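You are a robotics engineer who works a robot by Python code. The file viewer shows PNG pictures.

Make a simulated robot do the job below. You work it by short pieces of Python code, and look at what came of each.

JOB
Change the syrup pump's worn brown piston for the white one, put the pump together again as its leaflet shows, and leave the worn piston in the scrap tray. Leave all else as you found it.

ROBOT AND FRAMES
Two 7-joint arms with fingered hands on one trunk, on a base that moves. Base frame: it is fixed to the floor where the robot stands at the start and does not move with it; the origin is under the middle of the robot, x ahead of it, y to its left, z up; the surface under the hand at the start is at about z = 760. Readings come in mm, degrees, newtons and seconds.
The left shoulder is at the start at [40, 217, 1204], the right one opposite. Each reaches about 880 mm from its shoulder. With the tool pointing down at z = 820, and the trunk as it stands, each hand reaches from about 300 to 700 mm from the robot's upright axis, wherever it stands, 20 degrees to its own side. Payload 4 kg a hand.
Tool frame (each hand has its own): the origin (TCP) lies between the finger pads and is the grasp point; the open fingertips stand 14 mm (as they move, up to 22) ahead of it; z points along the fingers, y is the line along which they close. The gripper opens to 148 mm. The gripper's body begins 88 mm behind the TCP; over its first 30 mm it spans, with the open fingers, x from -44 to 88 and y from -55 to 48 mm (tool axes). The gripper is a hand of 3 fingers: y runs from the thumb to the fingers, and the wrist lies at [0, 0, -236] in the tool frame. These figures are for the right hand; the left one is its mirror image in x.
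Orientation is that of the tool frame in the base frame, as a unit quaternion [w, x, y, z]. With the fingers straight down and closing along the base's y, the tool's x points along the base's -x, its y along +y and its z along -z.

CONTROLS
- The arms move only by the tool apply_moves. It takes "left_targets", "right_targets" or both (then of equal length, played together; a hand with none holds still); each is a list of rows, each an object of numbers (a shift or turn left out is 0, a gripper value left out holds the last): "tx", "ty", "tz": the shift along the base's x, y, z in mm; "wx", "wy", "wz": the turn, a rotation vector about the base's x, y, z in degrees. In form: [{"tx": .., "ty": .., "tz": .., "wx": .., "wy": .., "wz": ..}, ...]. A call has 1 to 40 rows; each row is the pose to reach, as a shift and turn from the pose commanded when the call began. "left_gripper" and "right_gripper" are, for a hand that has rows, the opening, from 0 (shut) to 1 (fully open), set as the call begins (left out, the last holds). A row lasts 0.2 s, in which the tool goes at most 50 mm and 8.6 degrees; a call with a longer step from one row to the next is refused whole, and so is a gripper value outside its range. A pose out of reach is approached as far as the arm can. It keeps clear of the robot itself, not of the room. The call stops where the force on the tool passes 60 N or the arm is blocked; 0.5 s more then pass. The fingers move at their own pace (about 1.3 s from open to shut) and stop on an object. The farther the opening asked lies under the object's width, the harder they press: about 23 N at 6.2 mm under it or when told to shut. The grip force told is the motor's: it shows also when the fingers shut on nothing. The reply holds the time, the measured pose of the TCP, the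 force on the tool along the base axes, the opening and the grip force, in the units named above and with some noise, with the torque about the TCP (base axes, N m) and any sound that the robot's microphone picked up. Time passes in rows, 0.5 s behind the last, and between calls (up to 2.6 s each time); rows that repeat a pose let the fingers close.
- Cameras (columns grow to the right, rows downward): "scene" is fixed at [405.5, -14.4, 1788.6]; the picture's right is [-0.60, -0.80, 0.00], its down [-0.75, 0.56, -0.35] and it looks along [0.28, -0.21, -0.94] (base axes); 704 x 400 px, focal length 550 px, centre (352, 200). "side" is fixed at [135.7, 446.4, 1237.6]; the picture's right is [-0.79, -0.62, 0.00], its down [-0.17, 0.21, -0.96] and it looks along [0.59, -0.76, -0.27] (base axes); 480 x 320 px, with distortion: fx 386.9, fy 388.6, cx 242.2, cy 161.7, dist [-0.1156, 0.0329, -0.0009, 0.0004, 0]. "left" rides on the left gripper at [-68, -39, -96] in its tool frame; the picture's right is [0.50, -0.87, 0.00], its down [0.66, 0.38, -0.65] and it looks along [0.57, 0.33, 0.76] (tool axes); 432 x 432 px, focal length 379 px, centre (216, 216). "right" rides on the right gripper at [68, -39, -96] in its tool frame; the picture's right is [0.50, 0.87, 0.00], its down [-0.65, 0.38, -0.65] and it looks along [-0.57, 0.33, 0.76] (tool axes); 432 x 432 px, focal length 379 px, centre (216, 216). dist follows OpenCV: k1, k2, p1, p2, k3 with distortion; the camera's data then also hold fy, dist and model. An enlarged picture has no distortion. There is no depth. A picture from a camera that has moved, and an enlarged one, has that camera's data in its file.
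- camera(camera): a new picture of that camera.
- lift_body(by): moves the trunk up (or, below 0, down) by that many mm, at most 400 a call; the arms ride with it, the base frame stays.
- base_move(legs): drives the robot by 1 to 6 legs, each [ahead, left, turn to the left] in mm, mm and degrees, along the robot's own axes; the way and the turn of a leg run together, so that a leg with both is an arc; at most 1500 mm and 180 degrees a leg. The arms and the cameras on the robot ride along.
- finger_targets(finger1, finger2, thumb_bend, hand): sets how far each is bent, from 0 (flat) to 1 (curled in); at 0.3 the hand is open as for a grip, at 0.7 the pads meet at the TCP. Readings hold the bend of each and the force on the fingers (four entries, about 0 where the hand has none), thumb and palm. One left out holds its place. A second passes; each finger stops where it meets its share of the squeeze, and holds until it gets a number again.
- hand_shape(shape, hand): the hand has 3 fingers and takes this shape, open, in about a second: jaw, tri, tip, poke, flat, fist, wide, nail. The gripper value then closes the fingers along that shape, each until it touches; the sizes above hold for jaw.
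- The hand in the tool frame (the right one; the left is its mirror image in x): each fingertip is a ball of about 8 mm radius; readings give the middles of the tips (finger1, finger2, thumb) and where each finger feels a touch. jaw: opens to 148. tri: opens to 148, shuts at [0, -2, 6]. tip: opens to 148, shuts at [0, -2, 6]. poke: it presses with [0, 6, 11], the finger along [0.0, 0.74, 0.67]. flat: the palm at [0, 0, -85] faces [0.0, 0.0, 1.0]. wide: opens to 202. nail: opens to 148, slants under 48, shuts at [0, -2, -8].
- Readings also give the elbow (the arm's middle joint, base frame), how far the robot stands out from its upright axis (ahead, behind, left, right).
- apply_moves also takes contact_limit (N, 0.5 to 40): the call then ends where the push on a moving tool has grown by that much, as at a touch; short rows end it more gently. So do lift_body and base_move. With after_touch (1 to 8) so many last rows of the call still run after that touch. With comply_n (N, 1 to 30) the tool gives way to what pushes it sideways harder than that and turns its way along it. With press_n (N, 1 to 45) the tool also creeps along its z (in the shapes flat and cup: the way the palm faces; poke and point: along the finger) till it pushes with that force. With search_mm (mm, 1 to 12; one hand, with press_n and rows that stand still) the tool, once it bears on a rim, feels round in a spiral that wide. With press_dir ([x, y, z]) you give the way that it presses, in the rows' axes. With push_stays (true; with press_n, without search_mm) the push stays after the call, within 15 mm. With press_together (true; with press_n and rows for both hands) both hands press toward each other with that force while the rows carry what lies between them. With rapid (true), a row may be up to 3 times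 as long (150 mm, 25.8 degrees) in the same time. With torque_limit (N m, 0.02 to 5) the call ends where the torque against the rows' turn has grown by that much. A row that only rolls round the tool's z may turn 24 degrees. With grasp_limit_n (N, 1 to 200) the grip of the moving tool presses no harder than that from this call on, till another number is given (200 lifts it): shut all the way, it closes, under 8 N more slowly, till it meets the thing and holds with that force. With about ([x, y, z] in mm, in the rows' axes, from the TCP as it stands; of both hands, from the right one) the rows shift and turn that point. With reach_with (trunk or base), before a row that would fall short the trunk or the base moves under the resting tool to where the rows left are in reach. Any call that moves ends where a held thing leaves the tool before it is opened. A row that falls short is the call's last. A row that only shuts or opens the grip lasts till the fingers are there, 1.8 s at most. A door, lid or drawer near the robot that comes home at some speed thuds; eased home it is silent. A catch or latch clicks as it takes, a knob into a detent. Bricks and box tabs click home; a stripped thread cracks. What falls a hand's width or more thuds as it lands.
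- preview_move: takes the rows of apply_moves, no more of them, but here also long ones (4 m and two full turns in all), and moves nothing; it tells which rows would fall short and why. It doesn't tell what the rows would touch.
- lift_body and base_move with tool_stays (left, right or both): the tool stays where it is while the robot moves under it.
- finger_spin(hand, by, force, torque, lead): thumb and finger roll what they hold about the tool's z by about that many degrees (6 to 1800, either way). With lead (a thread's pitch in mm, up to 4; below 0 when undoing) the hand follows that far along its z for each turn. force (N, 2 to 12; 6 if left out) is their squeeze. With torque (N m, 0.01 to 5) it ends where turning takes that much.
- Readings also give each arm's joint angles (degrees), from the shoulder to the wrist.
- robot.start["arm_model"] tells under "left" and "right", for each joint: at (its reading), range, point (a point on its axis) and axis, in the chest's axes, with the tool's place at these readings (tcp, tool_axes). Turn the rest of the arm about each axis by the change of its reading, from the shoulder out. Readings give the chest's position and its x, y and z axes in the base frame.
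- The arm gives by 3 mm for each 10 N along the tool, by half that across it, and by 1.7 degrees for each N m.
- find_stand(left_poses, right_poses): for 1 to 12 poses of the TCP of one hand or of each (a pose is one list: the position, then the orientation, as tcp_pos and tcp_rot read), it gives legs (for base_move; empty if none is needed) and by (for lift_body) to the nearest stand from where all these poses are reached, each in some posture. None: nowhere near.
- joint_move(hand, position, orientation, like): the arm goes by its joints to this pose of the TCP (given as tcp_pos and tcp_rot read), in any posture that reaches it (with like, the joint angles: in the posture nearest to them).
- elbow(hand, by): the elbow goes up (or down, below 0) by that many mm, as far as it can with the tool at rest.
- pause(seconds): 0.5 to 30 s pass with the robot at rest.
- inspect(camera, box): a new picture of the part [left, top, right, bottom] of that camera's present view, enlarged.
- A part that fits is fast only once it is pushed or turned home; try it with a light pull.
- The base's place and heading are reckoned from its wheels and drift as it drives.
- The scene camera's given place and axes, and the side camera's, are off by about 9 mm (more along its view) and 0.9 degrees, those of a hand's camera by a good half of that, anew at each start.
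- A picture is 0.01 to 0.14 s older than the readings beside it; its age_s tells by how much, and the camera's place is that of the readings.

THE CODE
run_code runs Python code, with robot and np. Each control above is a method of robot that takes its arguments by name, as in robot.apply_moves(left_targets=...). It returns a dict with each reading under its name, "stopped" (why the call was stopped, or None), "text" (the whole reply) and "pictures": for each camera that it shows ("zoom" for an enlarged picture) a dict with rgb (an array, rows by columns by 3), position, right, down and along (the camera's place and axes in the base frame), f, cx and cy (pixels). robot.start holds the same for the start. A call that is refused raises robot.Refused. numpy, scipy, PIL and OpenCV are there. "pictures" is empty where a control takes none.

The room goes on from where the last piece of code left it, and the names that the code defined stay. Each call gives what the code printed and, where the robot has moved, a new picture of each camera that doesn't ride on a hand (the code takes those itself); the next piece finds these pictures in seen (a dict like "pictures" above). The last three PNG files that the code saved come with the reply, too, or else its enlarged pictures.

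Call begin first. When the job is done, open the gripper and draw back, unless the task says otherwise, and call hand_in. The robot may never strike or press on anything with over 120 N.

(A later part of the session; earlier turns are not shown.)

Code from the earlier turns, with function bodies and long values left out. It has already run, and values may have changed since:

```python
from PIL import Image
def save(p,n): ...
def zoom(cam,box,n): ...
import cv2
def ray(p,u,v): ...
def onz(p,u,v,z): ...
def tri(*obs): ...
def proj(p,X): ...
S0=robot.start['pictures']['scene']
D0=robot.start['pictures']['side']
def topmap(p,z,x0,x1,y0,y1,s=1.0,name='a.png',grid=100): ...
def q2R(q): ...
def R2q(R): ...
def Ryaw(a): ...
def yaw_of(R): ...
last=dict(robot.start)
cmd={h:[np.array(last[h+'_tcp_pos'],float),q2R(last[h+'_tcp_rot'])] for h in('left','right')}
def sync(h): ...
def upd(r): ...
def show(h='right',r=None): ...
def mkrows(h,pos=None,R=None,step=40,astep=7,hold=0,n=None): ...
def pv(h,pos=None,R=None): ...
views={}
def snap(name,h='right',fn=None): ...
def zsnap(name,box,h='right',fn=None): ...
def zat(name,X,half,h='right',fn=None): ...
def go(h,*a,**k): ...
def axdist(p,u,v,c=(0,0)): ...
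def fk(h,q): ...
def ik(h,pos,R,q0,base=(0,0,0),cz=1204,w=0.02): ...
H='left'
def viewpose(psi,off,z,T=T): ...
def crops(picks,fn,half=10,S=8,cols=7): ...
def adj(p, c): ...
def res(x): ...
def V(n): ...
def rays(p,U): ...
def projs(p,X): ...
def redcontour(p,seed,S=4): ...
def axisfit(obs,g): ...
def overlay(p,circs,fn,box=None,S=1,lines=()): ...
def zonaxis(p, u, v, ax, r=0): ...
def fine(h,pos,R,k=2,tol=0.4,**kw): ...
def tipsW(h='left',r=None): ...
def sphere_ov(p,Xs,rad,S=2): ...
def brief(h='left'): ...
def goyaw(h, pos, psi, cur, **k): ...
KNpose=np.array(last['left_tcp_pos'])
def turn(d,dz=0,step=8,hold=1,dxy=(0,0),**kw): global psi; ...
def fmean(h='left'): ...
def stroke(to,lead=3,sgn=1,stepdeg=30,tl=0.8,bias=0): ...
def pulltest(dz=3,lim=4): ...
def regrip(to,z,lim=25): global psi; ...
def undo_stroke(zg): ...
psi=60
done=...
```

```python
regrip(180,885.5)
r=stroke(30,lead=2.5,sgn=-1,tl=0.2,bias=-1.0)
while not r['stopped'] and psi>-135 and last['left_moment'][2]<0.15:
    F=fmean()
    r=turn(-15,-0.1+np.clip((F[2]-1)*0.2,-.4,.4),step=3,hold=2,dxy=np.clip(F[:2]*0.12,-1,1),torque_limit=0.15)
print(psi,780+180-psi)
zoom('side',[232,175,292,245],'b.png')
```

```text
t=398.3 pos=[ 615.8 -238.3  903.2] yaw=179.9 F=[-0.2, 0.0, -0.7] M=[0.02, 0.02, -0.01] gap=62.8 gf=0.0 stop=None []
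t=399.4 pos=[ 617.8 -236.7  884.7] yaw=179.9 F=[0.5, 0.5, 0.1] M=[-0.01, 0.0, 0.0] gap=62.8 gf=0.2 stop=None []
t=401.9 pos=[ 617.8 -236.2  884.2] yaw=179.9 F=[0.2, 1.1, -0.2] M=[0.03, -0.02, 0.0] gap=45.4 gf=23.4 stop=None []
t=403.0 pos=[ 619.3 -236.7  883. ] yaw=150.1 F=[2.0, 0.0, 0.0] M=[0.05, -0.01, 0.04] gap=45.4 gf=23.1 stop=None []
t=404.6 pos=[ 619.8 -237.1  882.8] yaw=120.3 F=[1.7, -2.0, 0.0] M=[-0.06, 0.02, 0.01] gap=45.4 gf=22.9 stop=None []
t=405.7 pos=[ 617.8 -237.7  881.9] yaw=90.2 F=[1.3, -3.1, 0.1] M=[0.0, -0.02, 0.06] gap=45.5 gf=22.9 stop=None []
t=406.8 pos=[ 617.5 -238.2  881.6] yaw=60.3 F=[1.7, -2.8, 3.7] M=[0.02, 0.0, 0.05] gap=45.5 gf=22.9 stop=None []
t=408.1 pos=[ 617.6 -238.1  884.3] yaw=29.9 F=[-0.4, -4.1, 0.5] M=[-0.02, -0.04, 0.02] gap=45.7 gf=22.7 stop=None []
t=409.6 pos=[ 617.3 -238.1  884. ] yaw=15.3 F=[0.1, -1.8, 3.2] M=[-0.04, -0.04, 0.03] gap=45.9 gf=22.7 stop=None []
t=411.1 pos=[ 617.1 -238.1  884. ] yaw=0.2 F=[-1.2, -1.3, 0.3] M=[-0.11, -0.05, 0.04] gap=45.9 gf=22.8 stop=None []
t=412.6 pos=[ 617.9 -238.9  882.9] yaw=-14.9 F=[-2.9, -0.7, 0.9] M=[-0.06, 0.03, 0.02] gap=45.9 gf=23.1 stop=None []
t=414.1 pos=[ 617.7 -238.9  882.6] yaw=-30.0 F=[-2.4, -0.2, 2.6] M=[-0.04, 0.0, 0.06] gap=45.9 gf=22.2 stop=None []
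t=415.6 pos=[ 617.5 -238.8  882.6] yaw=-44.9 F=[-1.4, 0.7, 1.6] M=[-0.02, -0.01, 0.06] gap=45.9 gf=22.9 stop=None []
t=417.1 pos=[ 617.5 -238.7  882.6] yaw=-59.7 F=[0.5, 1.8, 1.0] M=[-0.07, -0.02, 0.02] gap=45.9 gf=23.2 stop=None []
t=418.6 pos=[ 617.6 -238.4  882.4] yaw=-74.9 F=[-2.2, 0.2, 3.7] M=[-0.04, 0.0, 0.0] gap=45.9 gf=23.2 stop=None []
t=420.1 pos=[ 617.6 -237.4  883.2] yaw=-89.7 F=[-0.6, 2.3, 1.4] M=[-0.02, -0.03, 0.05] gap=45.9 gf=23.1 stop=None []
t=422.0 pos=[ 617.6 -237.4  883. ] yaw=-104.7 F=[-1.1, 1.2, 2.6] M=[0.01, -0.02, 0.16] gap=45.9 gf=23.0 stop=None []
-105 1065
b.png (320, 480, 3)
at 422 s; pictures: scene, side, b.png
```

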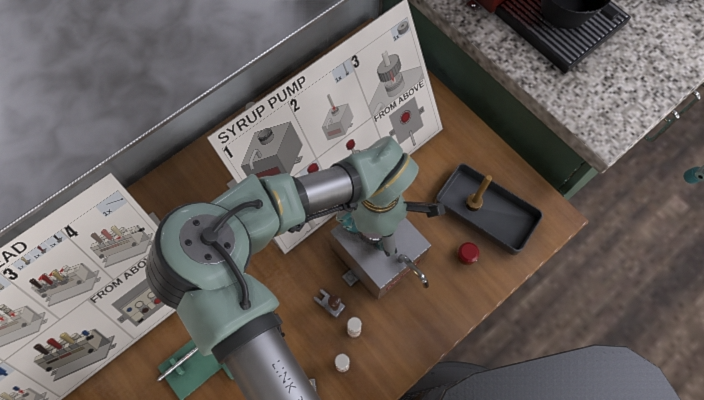

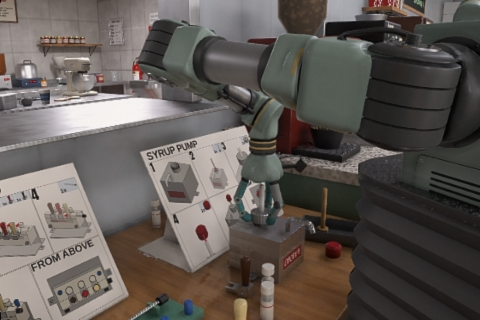

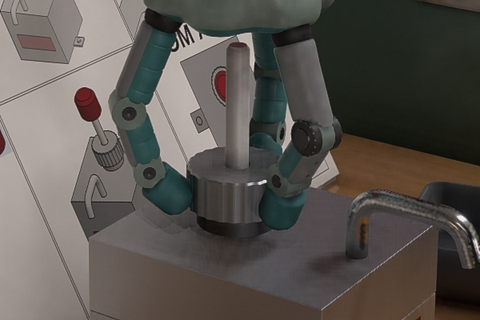

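```python
for i in range(9):
    r=turn(-2.5,-0.02,step=1.25,hold=2,torque_limit=0.4)
    if r['stopped'] or last['left_moment'][2]>0.46: break
print(psi)
snap('m5',H,'a.png')
zoom('side',[232,175,292,245],'b.png')
```

```text
t=422.9 pos=[ 617.6 -237.3  883.1] yaw=-107.2 F=[1.0, 2.3, 1.6] M=[-0.08, -0.04, 0.21] gap=45.9 gf=23.1 stop=None []
t=423.9 pos=[ 617.6 -237.3  883.1] yaw=-109.6 F=[1.0, 1.4, 0.2] M=[-0.02, 0.02, 0.26] gap=45.9 gf=23.0 stop=None []
t=424.8 pos=[ 617.7 -237.2  883.1] yaw=-111.9 F=[-0.1, 1.2, 0.8] M=[-0.06, 0.04, 0.28] gap=45.9 gf=23.1 stop=None []
t=426.1 pos=[ 617.7 -237.2  883.1] yaw=-114.4 F=[-0.7, 1.8, 1.2] M=[-0.04, 0.05, 0.29] gap=45.9 gf=22.6 stop=None []
t=426.9 pos=[ 617.8 -237.2  883.1] yaw=-116.5 F=[-2.3, 0.5, -0.1] M=[-0.02, 0.01, 0.3] gap=45.9 gf=22.8 stop=None []
t=428.0 pos=[ 617.7 -237.2  883.1] yaw=-119.3 F=[-0.3, 1.6, 0.7] M=[-0.03, 0.02, 0.38] gap=45.9 gf=23.1 stop=None []
t=429.1 pos=[ 617.8 -237.1  883.1] yaw=-121.8 F=[-0.2, 1.9, 0.7] M=[0.01, 0.04, 0.36] gap=45.9 gf=22.5 stop=None []
t=430.0 pos=[ 617.8 -237.1  883.1] yaw=-124.2 F=[0.9, 2.9, 1.1] M=[0.0, 0.01, 0.39] gap=45.9 gf=23.3 stop=None []
t=430.9 pos=[ 617.4 -237.5  883.1] yaw=-126.7 F=[1.2, 0.9, 0.4] M=[0.01, 0.04, 0.53] gap=45.9 gf=23.1 stop=None []
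-127.5
b.png (320, 480, 3)
at 431 s; pictures: scene, side, a.png, b.png
```

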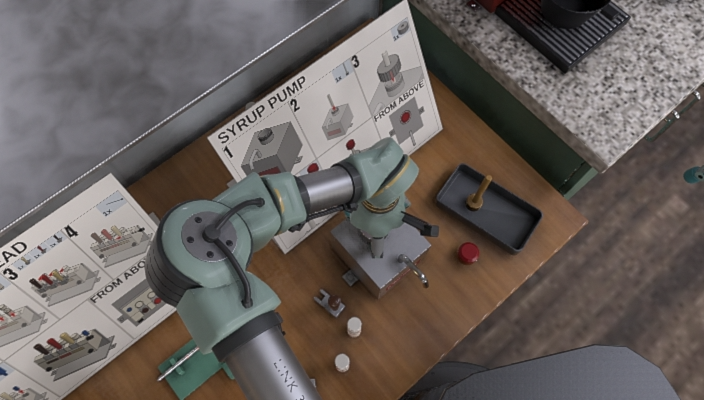

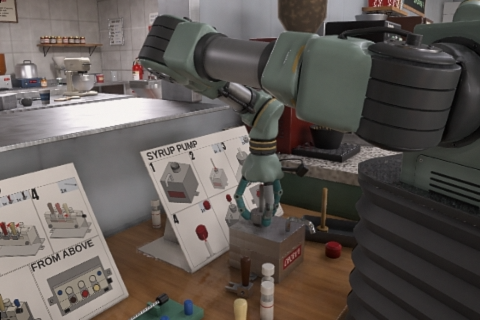

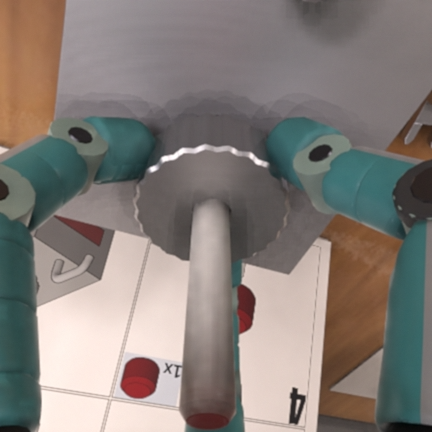

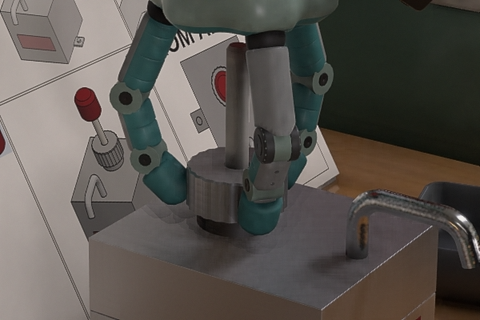

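```python
turn(0.7,0,step=1,hold=1)
go(H,grip=0.42,hold=3)
go(H,cmd[H][0]+[0,0,110],step=12,hold=0)
go(H,[618,-238,1000],Ryaw(-60),hold=2); psi=-60
zoom('side',[232,170,292,240],'a.png')
sync(H)
go(H,[618,-238,1030],hold=0,quiet=True)
go(H,[*KNpose[:2],1020],Ryaw(-65),grip=0.38,step=30,hold=2); psi=-65
snap('k6',H,'b.png')
zoom('scene',[400,130,600,330],'c.png')
```

```text
t=431.4 pos=[ 617.5 -237.3  883. ] yaw=-125.8 F=[0.1, 0.9, 1.7] M=[0.0, 0.02, 0.49] gap=45.9 gf=23.2 stop=None []
t=433.2 left pos=[ 617.3 -238.4  882.8] yaw=-126.5 zax=[ 0.004  0.    -1.   ] F=[-0.1 -0.3 -0.2] M=[ 0.01 -0.02  0.  ] gap=62.3 gf=0.1 ff=[0.0, 0.0, 0.1, 0.0, 0.0, 0.0] J=[ 101.   27. -122.  103. -106.   73. -139.] stop=None
t=435.7 left pos=[ 616.9 -237.1  992.3] yaw=-126.5 zax=[ 0.004  0.    -1.   ] F=[-0.6  0.2 -0.6] M=[0.01 0.03 0.02] gap=62.3 gf=0.1 ff=[0.0, 0.1, 0.1, 0.0, 0.0, 0.0] J=[ 114.   28. -119.  104.  -96.   82. -147.] stop=None
t=438.2 left pos=[ 618.9 -236.2  998.8] yaw=-59.6 zax=[-0.004  0.009 -1.   ] F=[-0.3  0.2 -0.3] M=[-0.01 -0.01 -0.04] gap=62.3 gf=0.0 ff=[0.0, 0.1, 0.0, 0.1, 0.1, 0.1] J=[ 113.   29. -116.  104.  -98.   86.  -82.] stop=None
a.png (320, 480, 3)
t=441.0 left pos=[ 493.7 -370.8 1020.4] yaw=-64.9 zax=[ 0.004 -0.005 -1.   ] F=[-1.   0.5  0.4] M=[ 0.   -0.05  0.01] gap=54.6 gf=0.0 ff=[0.0, 0.0, 0.0, 0.0, 0.1, 0.0] J=[ 112.    6. -107.  100.  -95.   86.  -68.] stop=None
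c.png (400, 704, 3)
at 441 s; pictures: scene, side, a.png, b.png, c.png
```

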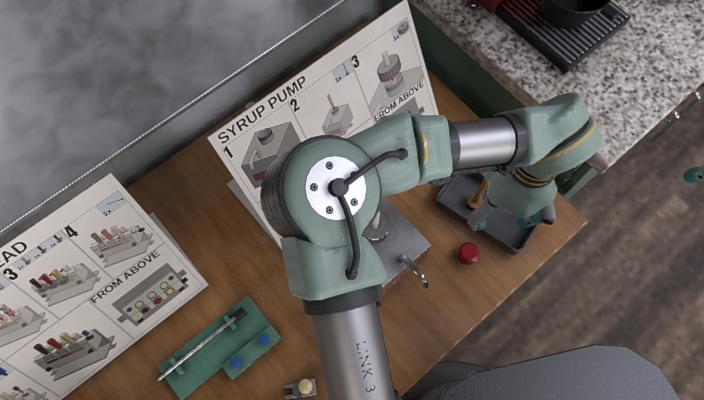

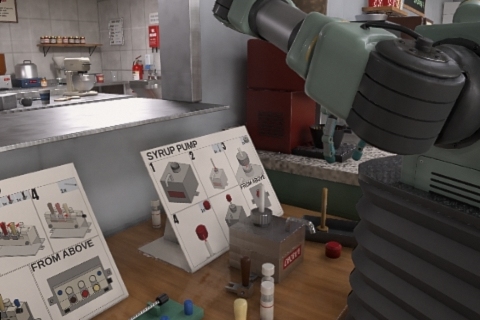

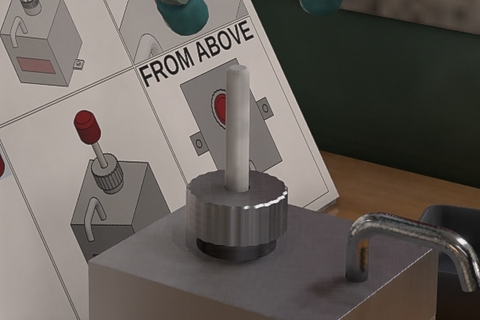

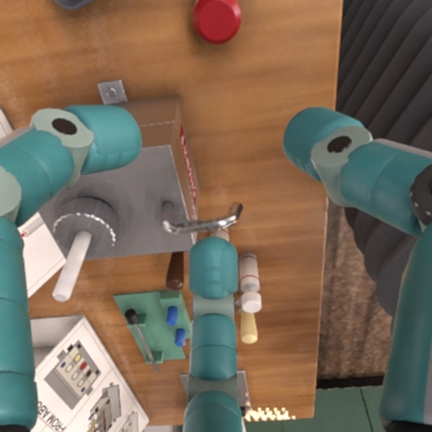

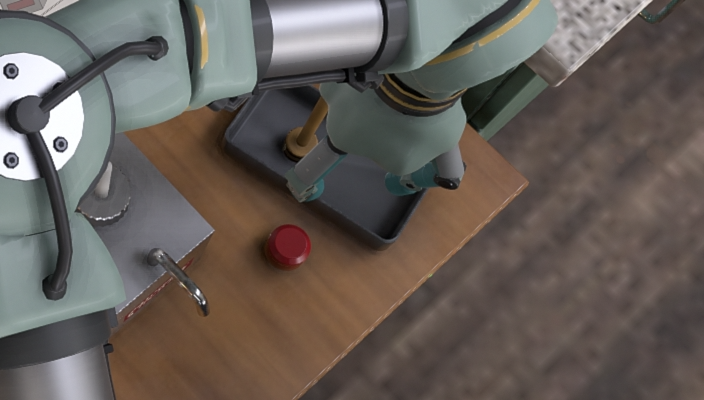

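```python
go(H,[*KNpose[:2],925],Ryaw(-46),step=20,hold=2); psi=-46
zoom('side',[290,150,380,270],'a.png')
r=go(H,[*KNpose[:2],827],step=5,hold=2,contact_limit=2.5)
snap('k7',H,'b.png')
zoom('side',[290,170,380,270],'c.png')
print(onz(V('k5'),215,143,787))
```

```text
t=442.5 left pos=[ 493.2 -371.8  924.5] yaw=-46.2 zax=[ 0.001 -0.009 -1.   ] F=[-0.2 -0.3  0. ] M=[-0.01  0.    0.  ] gap=54.6 gf=0.0 ff=[0.0, 0.0, 0.0, 0.0, 0.0, 0.0] J=[ 102.    5. -112.  100. -104.   80.  -42.] stop=None
a.png (320, 480, 3)
t=447.4 left pos=[ 492.8 -373.4  827.2] yaw=-46.2 zax=[ 0.001 -0.009 -1.   ] F=[ 0.  -0.5  0.3] M=[-0.01  0.01 -0.03] gap=54.6 gf=0.1 ff=[0.0, 0.0, 0.1, 0.1, 0.0, 0.0] J=[  92.    3. -118.   96. -112.   73.  -38.] stop=None
c.png (320, 480, 3)
[ 491.40265391 -370.22665924  787.        ]
at 447 s; pictures: scene, side, a.png, b.png, c.png
```

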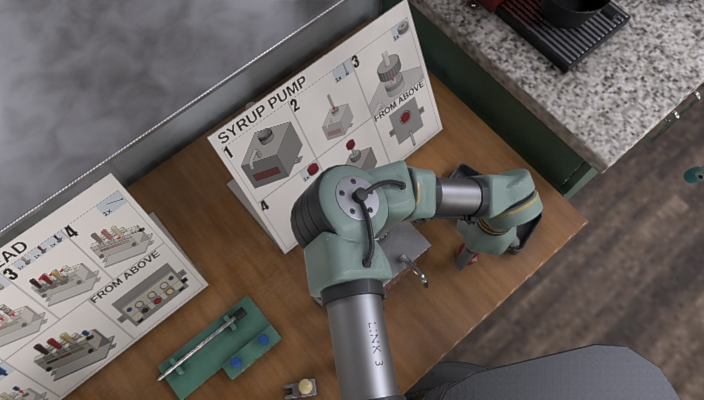

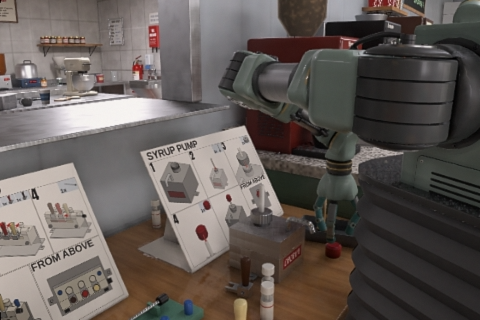

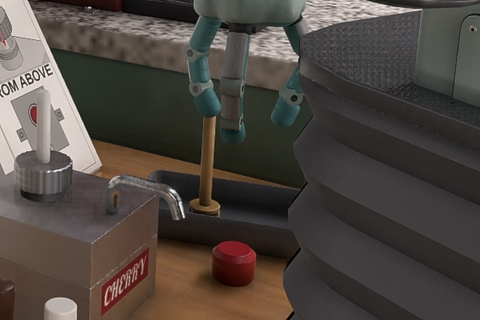

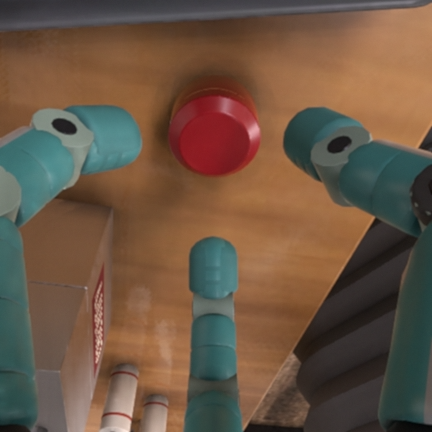

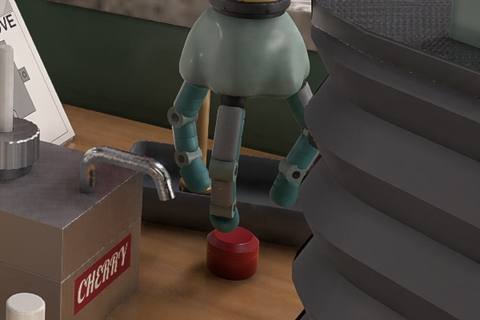

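```python
print(onz(V('k7'),213,146,787))
r=go(H,cmd[H][0]+[0,1,-48.5],step=3,hold=2,contact_limit=2.5)
zoom('side',[290,190,380,270],'a.png')
if not r['stopped']:
    r=go(H,grip=0,hold=4,grasp_limit_n=20)
    print([l for l in r['text'].split('\n') if l.startswith('left') and ('tips' in l or 'touch' in l or 'mean' in l)])
    KNgrip=np.array(last['left_tcp_pos'])
    r=go(H,cmd[H][0]+[0,0,60],step=5,hold=1,contact_limit=4)
snap('k8',H,'b.png')
```

```text
[ 493.28562676 -371.01575218  787.        ]
t=451.4 left pos=[ 493.4 -370.8  777.8] yaw=-46.2 zax=[ 0.001 -0.009 -1.   ] F=[-0.4  0.1 -0.4] M=[0.01 0.   0.04] gap=54.6 gf=0.0 ff=[0.1, 0.0, 0.0, 0.1, 0.0, 0.0] J=[  86.    2. -120.   92. -115.   70.  -37.] stop=None
a.png (320, 480, 3)
t=453.6 left pos=[ 493.4 -370.9  777.9] yaw=-46.2 zax=[ 0.001 -0.009 -1.   ] F=[-0.8  0.6  0.3] M=[0.02 0.01 0.  ] gap=34.7 gf=14.2 ff=[13.8, 13.6, 0.0, 0.0, 13.3, 0.1] J=[  86.    2. -120.   92. -115.   70.  -37.] stop=None
['left_mean force: [-0.16, 0.01, 0.04]', 'left_fingertips: [[-21.0, 11.4, 6.4], [20.5, 12.0, 6.4], [0.3, -25.2, 5.3]]', 'left_touch: [[-15.5, 8.5, 6.3], [16.2, 10.3, 6.3], [0.5, -20.7, 5.2]]']
t=456.5 left pos=[ 494.4 -371.5  838.4] yaw=-46.2 zax=[ 0.001 -0.009 -1.   ] F=[ 0.4  0.4 -0.4] M=[ 0.04  0.01 -0.01] gap=35.0 gf=14.0 ff=[12.8, 13.6, 0.0, 0.0, 13.8, 0.0] J=[  93.    3. -117.   97. -111.   74.  -38.] stop=None
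at 457 s; pictures: scene, side, a.png, b.png
```

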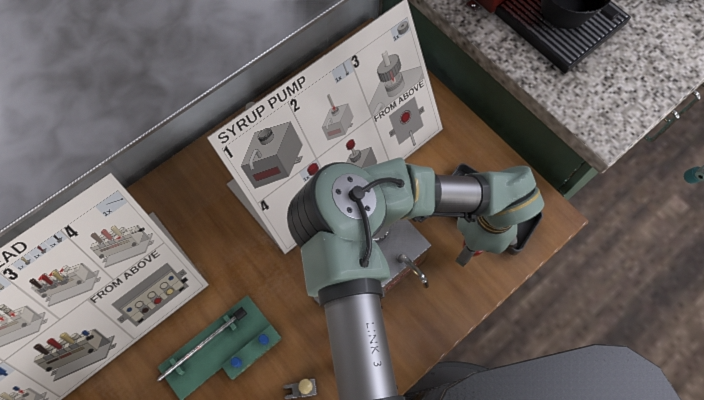

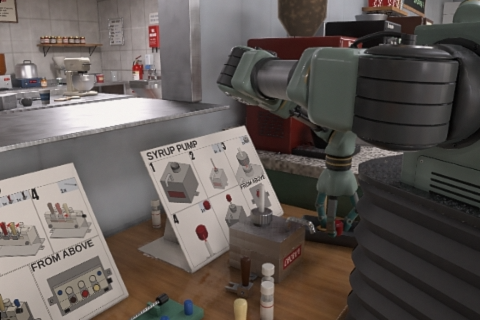

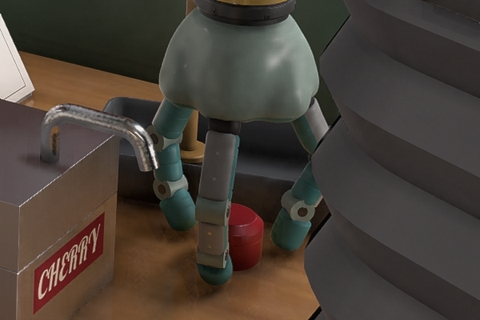

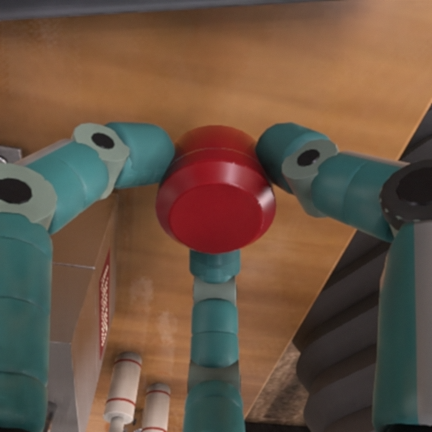

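```python
go(H,[494,-371,1020],step=25,hold=0)
go(H,[618,-238,1020],Ryaw(60),step=25,hold=1); psi=60
go(H,[618,-238,1000],step=8,hold=3)
zat('n0',[618,-238,965],90,H,'a.png')
go(H,[618,-238,982],step=5,hold=3,contact_limit=2.5)
zat('n1',[618,-238,960],90,H,'b.png')
z=zoom('side',[242,155,282,205],'c.png')
```

```text
t=458.6 left pos=[ 492.2 -371.4 1021.3] yaw=-46.2 zax=[ 0.001 -0.009 -1.   ] F=[ 0.7  0.1 -0.7] M=[-0.01  0.01 -0.01] gap=34.7 gf=14.1 ff=[12.8, 12.8, 0.0, 0.0, 13.4, 0.0] J=[ 112.    6. -106.  100.  -96.   87.  -49.] stop=None
t=462.2 left pos=[ 619.  -239.1 1021.2] yaw=59.7 zax=[ 0.004  0.009 -1.   ] F=[-0.1  0.   0.1] M=[-0.01  0.01  0.01] gap=34.7 gf=14.1 ff=[12.5, 12.9, 0.1, 0.1, 13.2, 0.0] J=[ 112.   29. -111.  103. -101.   92.   36.] stop=None
t=463.4 left pos=[ 616.5 -239.4  999.7] yaw=59.7 zax=[ 0.004  0.009 -1.   ] F=[-0.1  0.3 -0.6] M=[-0.02 -0.01  0.02] gap=34.7 gf=14.4 ff=[12.5, 12.8, 0.1, 0.0, 13.4, 0.1] J=[ 110.   29. -112.  104. -103.   90.   37.] stop=None
t=465.0 left pos=[ 617.5 -239.8  982.6] yaw=59.7 zax=[ 0.004  0.009 -1.   ] F=[-0.5 -0.1 -0.6] M=[ 0.02 -0.02  0.  ] gap=34.7 gf=14.3 ff=[12.4, 12.8, 0.1, 0.0, 13.4, 0.0] J=[ 108.   29. -112.  104. -104.   89.   39.] stop=None
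c.png (320, 480, 3)
at 465 s; pictures: scene, side, a.png, b.png, c.png
```

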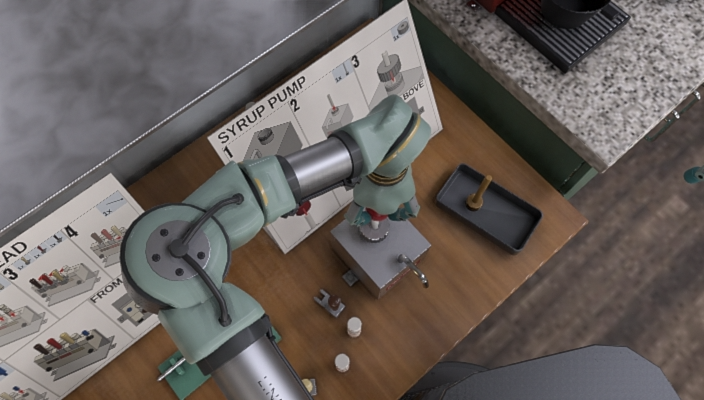

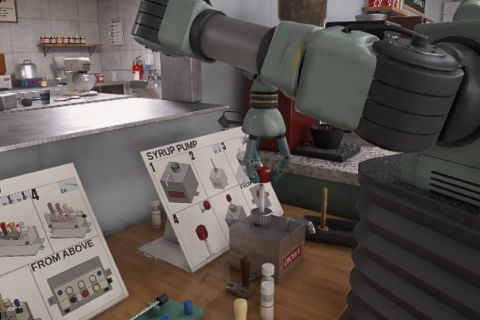

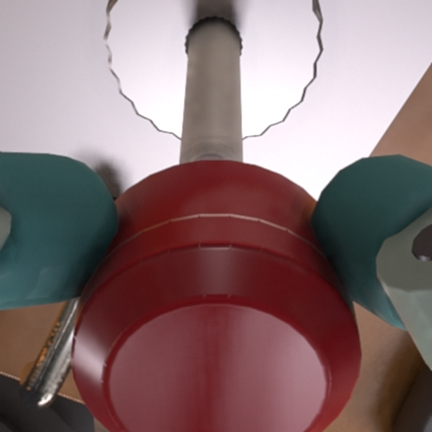

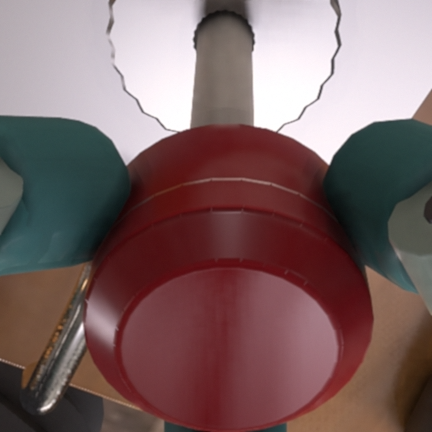

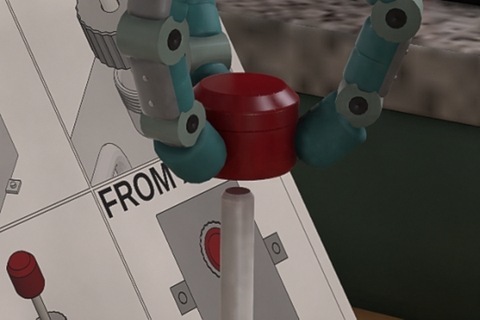

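```python
e=np.array([0.5,-0.866]);p=V('n1');tz=p['tcp'][2]
print('knob top',onz(p,228,347,tz+9.5)[:2]@e,'chamfer',onz(p,229,322,tz+4)[:2]@e,'bottom near edge',onz(p,229,125,tz-17)[:2]@e)
A=np.array([618.3,-238.2])
for pp,uv in[(p,(222,120)),(p,(224,40)),(V('n0'),(211.5,155)),(V('n0'),(214,45))]:
    z,_=zonaxis(pp,*uv,A);print(z,onz(pp,*uv,z)[:2]@e)
print('tcp',p['tcp'][:2]@e,V('n0')['tcp'][:2]@e,'n0 knob',onz(V('n0'),216.5,360,V('n0')['tcp'][2]+4)[:2]@e)
```

```text
knob top 517.9105909868524 chamfer 517.9938845344003 bottom near edge 517.8024980192281
930.4 516.2006829173864
893.2 516.0747704211348
945.1 514.7256420810861
889.8 514.4183230534738
tcp 516.4168 515.5704 n0 knob 516.3445733707186
at 465 s; pictures: none, as the robot has not moved
```

```python
go(H,cmd[H][0]+[0.2,2.1,-3],step=1.5,hold=3,contact_limit=2)
zat('n2',[618,-238,960],90,H,'b.png')
z=zoom('side',[242,155,282,205],'c.png')
```

```text
t=466.4 left pos=[ 617.8 -235.6  979.2] yaw=59.7 zax=[ 0.004  0.009 -1.   ] F=[ 0.   0.  -0.3] M=[ 0.03 -0.01  0.  ] gap=34.7 gf=14.7 ff=[12.5, 12.7, 0.0, 0.1, 13.3, 0.0] J=[ 108.   30. -112.  104. -104.   88.   39.] stop=None
c.png (320, 480, 3)
at 466 s; pictures: scene, side, b.png, c.png
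```

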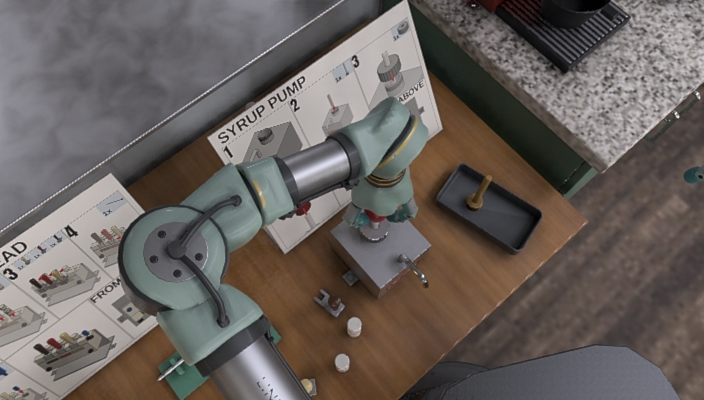

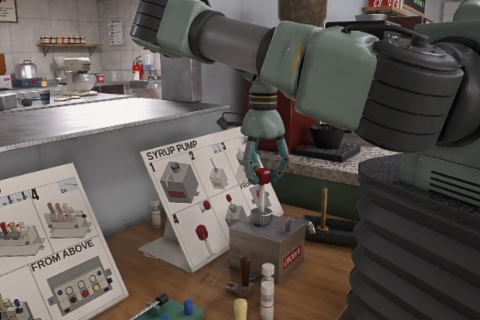

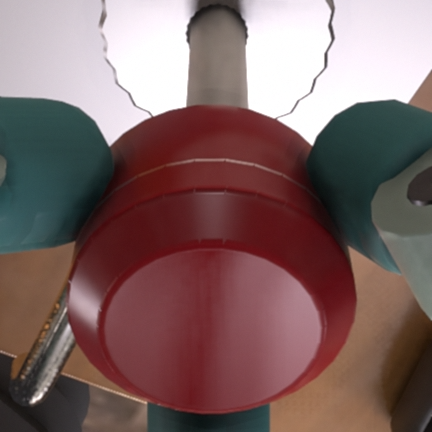

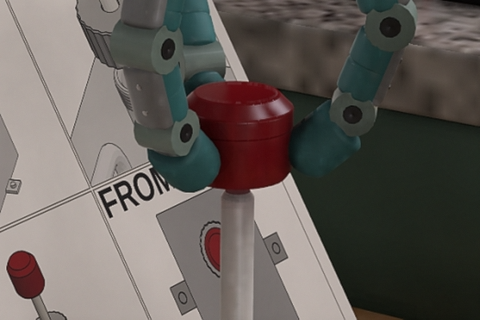

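```python
print(cmd[H][0])
go(H,[618.0,-237.6,cmd[H][0][2]-1],step=1,hold=2,contact_limit=2)
r=go(H,cmd[H][0]+[0,0,-30],step=1.0,hold=0,contact_limit=3)
upd(robot.pause(seconds=0.6));print(last['left_mean force'],last['left_tcp_pos'],last['left_moment'])
zat('n3',[618,-238,945],100,H,'b.png')
z=zoom('side',[232,160,292,230],'c.png')
```

```text
[ 618.2 -235.9  979. ]
t=467.4 left pos=[ 617.4 -237.7  978.9] yaw=59.7 zax=[ 0.004  0.009 -1.   ] F=[ 0.6 -0.4 -0.3] M=[ 0.02  0.02 -0.02] gap=34.7 gf=14.3 ff=[12.6, 12.7, 0.0, 0.0, 13.3, 0.0] J=[ 107.   30. -112.  104. -104.   88.   39.] stop=None
t=473.4 left pos=[ 618.2 -238.   954.9] yaw=59.7 zax=[ 0.004  0.009 -1.   ] F=[-0.9  0.1  0.6] M=[-0.01  0.03  0.  ] gap=34.7 gf=18.1 ff=[15.5, 17.2, 0.1, 0.0, 17.4, 0.1] J=[ 105.   29. -113.  104. -106.   86.   40.] stop=stopped in row 27 (left hand): the force on the tool changed by as much as was asked; the commanded pose now lies on the row's line, as far along as the tool got
[-0.24, 0.06, 0.54] [618.1, -238.0, 954.9] [-0.02, -0.02, 0.01]
c.png (320, 480, 3)
at 474 s; pictures: scene, side, b.png, c.png
```

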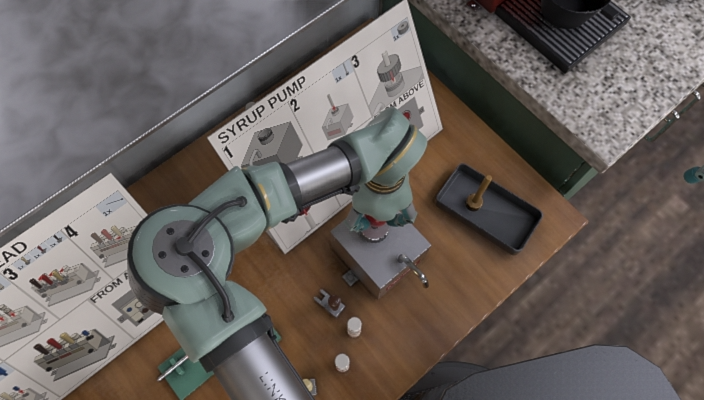

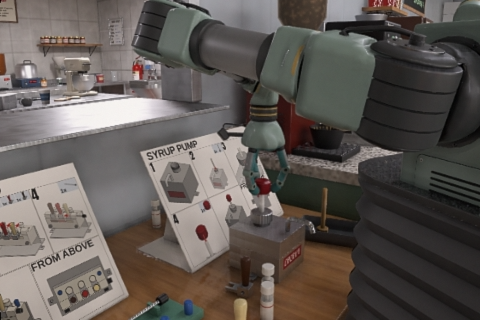

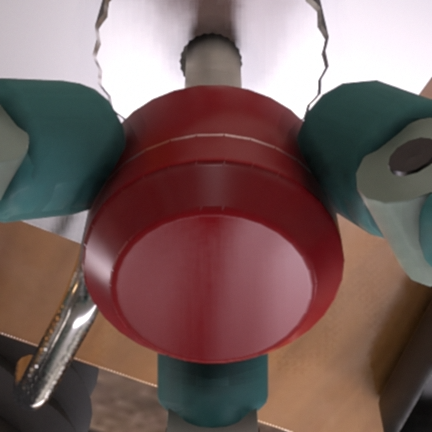

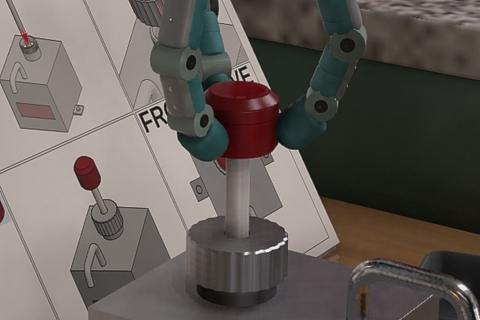

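```python
r=go(H,cmd[H][0]+[0,0,-4],step=0.5,hold=0,contact_limit=7)
upd(robot.pause(seconds=0.6));print(last['left_mean force'],last['left_tcp_pos'])
go(H,grip=0.45,hold=3)
go(H,cmd[H][0]+[0,0,80],step=10,hold=1)
go(H,[560,-200,1060],Ryaw(150),grip=1.0,step=25,hold=4); psi=150
zat('f0',[618,-238,910],70,H,'a.png')
z=zoom('side',[232,170,292,240],'b.png')
save(views['f0_f'],'c.png')
```

```text
t=475.9 left pos=[ 618.1 -238.1  953. ] yaw=59.6 zax=[ 0.007  0.008 -1.   ] F=[1.2 0.3 7.2] M=[ 0.   -0.02  0.01] gap=35.3 gf=20.0 ff=[18.8, 19.7, 0.0, 0.0, 20.2, 0.1] J=[ 105.   29. -113.  104. -106.   86.   41.] stop=None
[0.28, 0.23, 6.95] [618.1, -238.1, 953.0]
t=479.3 left pos=[ 617.6 -238.3  953.6] yaw=59.7 zax=[ 0.006  0.01  -1.   ] F=[0.  0.2 0.1] M=[ 0.04 -0.01  0.  ] gap=66.5 gf=0.2 ff=[0.0, 0.1, 0.1, 0.0, 0.0, 0.0] J=[ 105.   29. -113.  104. -106.   86.   40.] stop=None
t=481.6 left pos=[ 617.4 -238.7 1030.1] yaw=59.7 zax=[ 0.007  0.008 -1.   ] F=[-0.4 -0.1 -0.7] M=[0. 0. 0.] gap=66.5 gf=0.0 ff=[0.0, 0.1, 0.0, 0.0, 0.0, 0.0] J=[ 113.   30. -110.  103. -101.   94.   35.] stop=None
t=485.0 left pos=[ 559.3 -200.2 1058.8] yaw=150.0 zax=[ 0.005  0.005 -1.   ] F=[-0.3  0.4  0.1] M=[ 0.02  0.01 -0.01] gap=147.6 gf=0.0 ff=[0.0, 0.0, 0.1, 0.1, 0.0, 0.0] J=[ 114.   36. -102.  118. -104.  101.  133.] stop=None
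b.png (320, 480, 3)
at 485 s; pictures: scene, side, a.png, b.png, c.png
```

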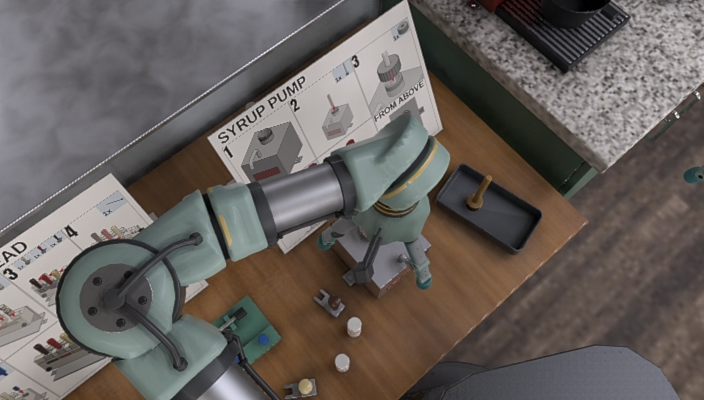

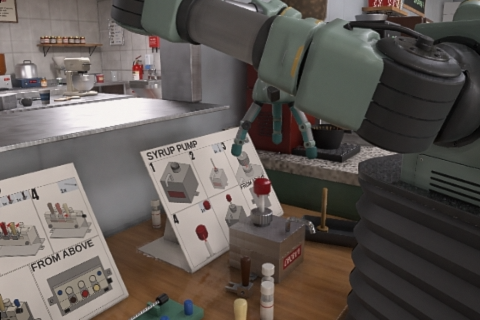

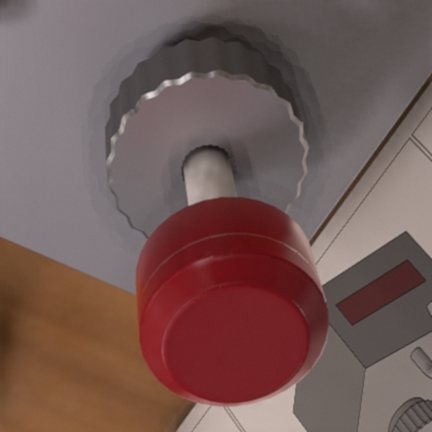

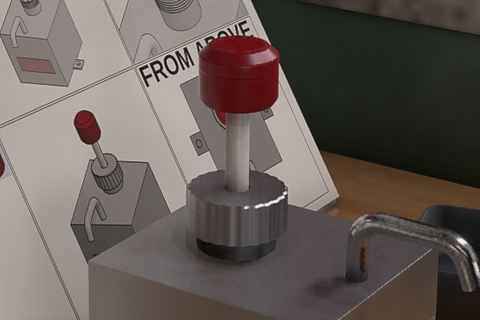

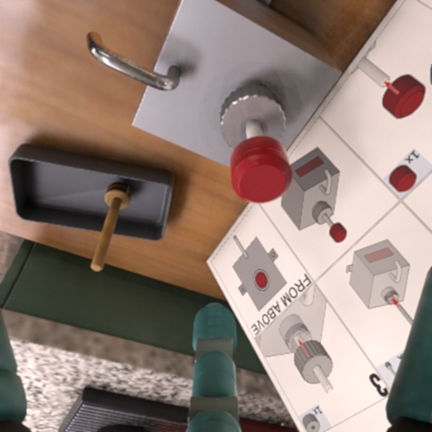

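```python
go(H,[560,-200,1160],step=25,hold=0)
goyaw(H,[600,-230,1170],-25,150)
upd(robot.hand_shape(shape='jaw',hand=H))
c,s=np.cos(np.radians(25)),np.sin(np.radians(25))
r=upd(robot.base_move(legs=[[-(125*c+150*s),-(125*s-150*c),0],[0,0,25]])); print(r['stopped'],r['robot x, y, heading']); sync('left');sync('right'); show('left');show('right')
S1=robot.camera(camera='scene')['pictures']['scene'];D1=robot.camera(camera='side')['pictures']['side']
def diff(a,b):
    d=np.abs(cv2.GaussianBlur(np.asarray(a['rgb']).astype(np.float32),(3,3),0)-cv2.GaussianBlur(np.asarray(b['rgb']).astype(np.float32),(3,3),0)).max(2)
    return np.clip(d*4,0,255).astype(np.uint8)
Image.fromarray(diff(S0,S1)).save('a.png');Image.fromarray(diff(D0,D1)).save('b.png')
z=zoom('side',[200,160,380,290],'c.png')
```

```text
t=486.3 left pos=[ 559.  -200.9 1159.1] yaw=149.9 zax=[ 0.005  0.005 -1.   ] F=[ 0.3 -0.9 -1.1] M=[ 0.01  0.   -0.03] gap=147.6 gf=0.0 ff=[0.1, 0.0, 0.0, 0.1, 0.0, 0.1] J=[124.  34. -99. 110. -97. 112. 122.] stop=None
t=492.3 left pos=[ 598.8 -230.6 1170.1] yaw=-25.1 zax=[ 0.  0. -1.] F=[0.7 0.3 0.5] M=[-0.01 -0.01 -0.01] gap=147.6 gf=0.1 ff=[0.0, 0.1, 0.0, 0.0, 0.1, 0.0] J=[ 126.   29. -105.   97.  -94.  110.  -62.] stop=None
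None [-2.3, -0.2, -0.3]
t=496.3 left pos=[ 462.6  127.8 1168.7] yaw=-0.1 zax=[-0.    -0.002 -1.   ] F=[ 0.6  0.1 -0.2] M=[0.01 0.02 0.05] gap=147.6 gf=0.1 ff=[0.0, 0.1, 0.0, 0.0, 0.0, 0.0] J=[ 126.   29. -105.   97.  -94.  110.  -62.] stop=None
t=496.3 right pos=[ 318.5 -334.1 1098.3] yaw=0.2 zax=[-0.002 -0.    -1.   ] F=[-0.4 -0.3  0.5] M=[ 0.01 -0.01  0.  ] gap=148.1 gf=0.1 ff=[0.0, 0.0, 0.1, 0.0, 0.0, 0.1] J=[-28. 114.  46. 131. -98. 106. 112.] stop=None
c.png (320, 480, 3)
at 496 s; pictures: scene, side, a.png, b.png, c.png
```

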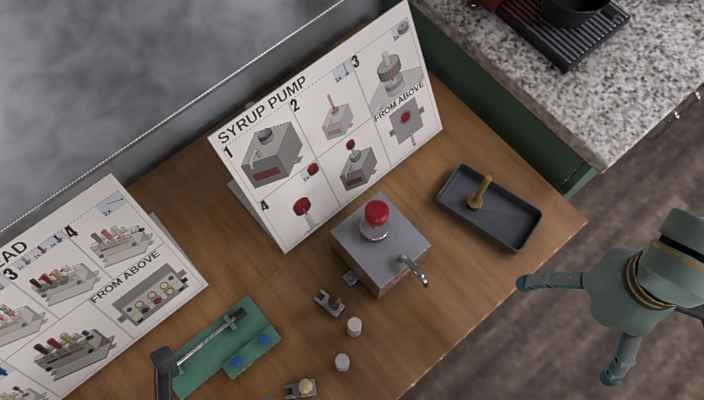

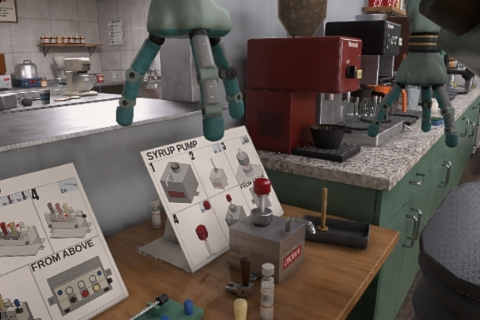

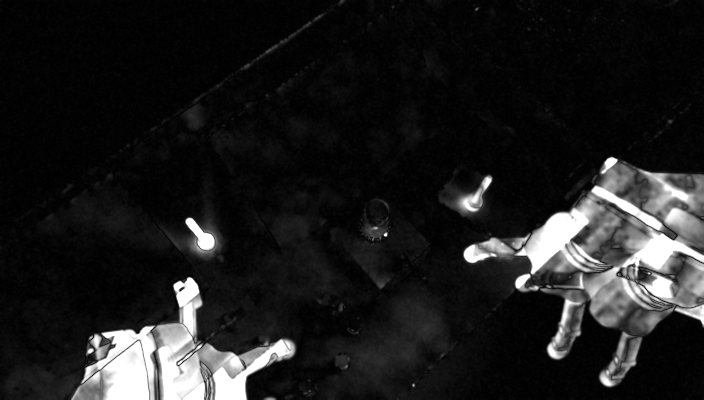

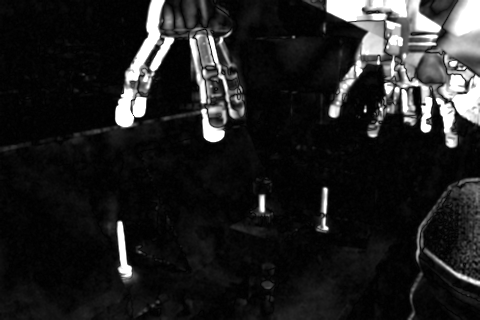

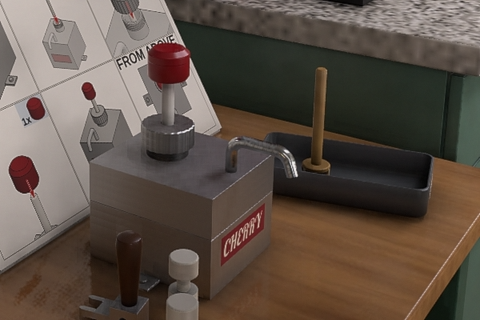

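Request:
hand_in()

```text
Handed in.
```

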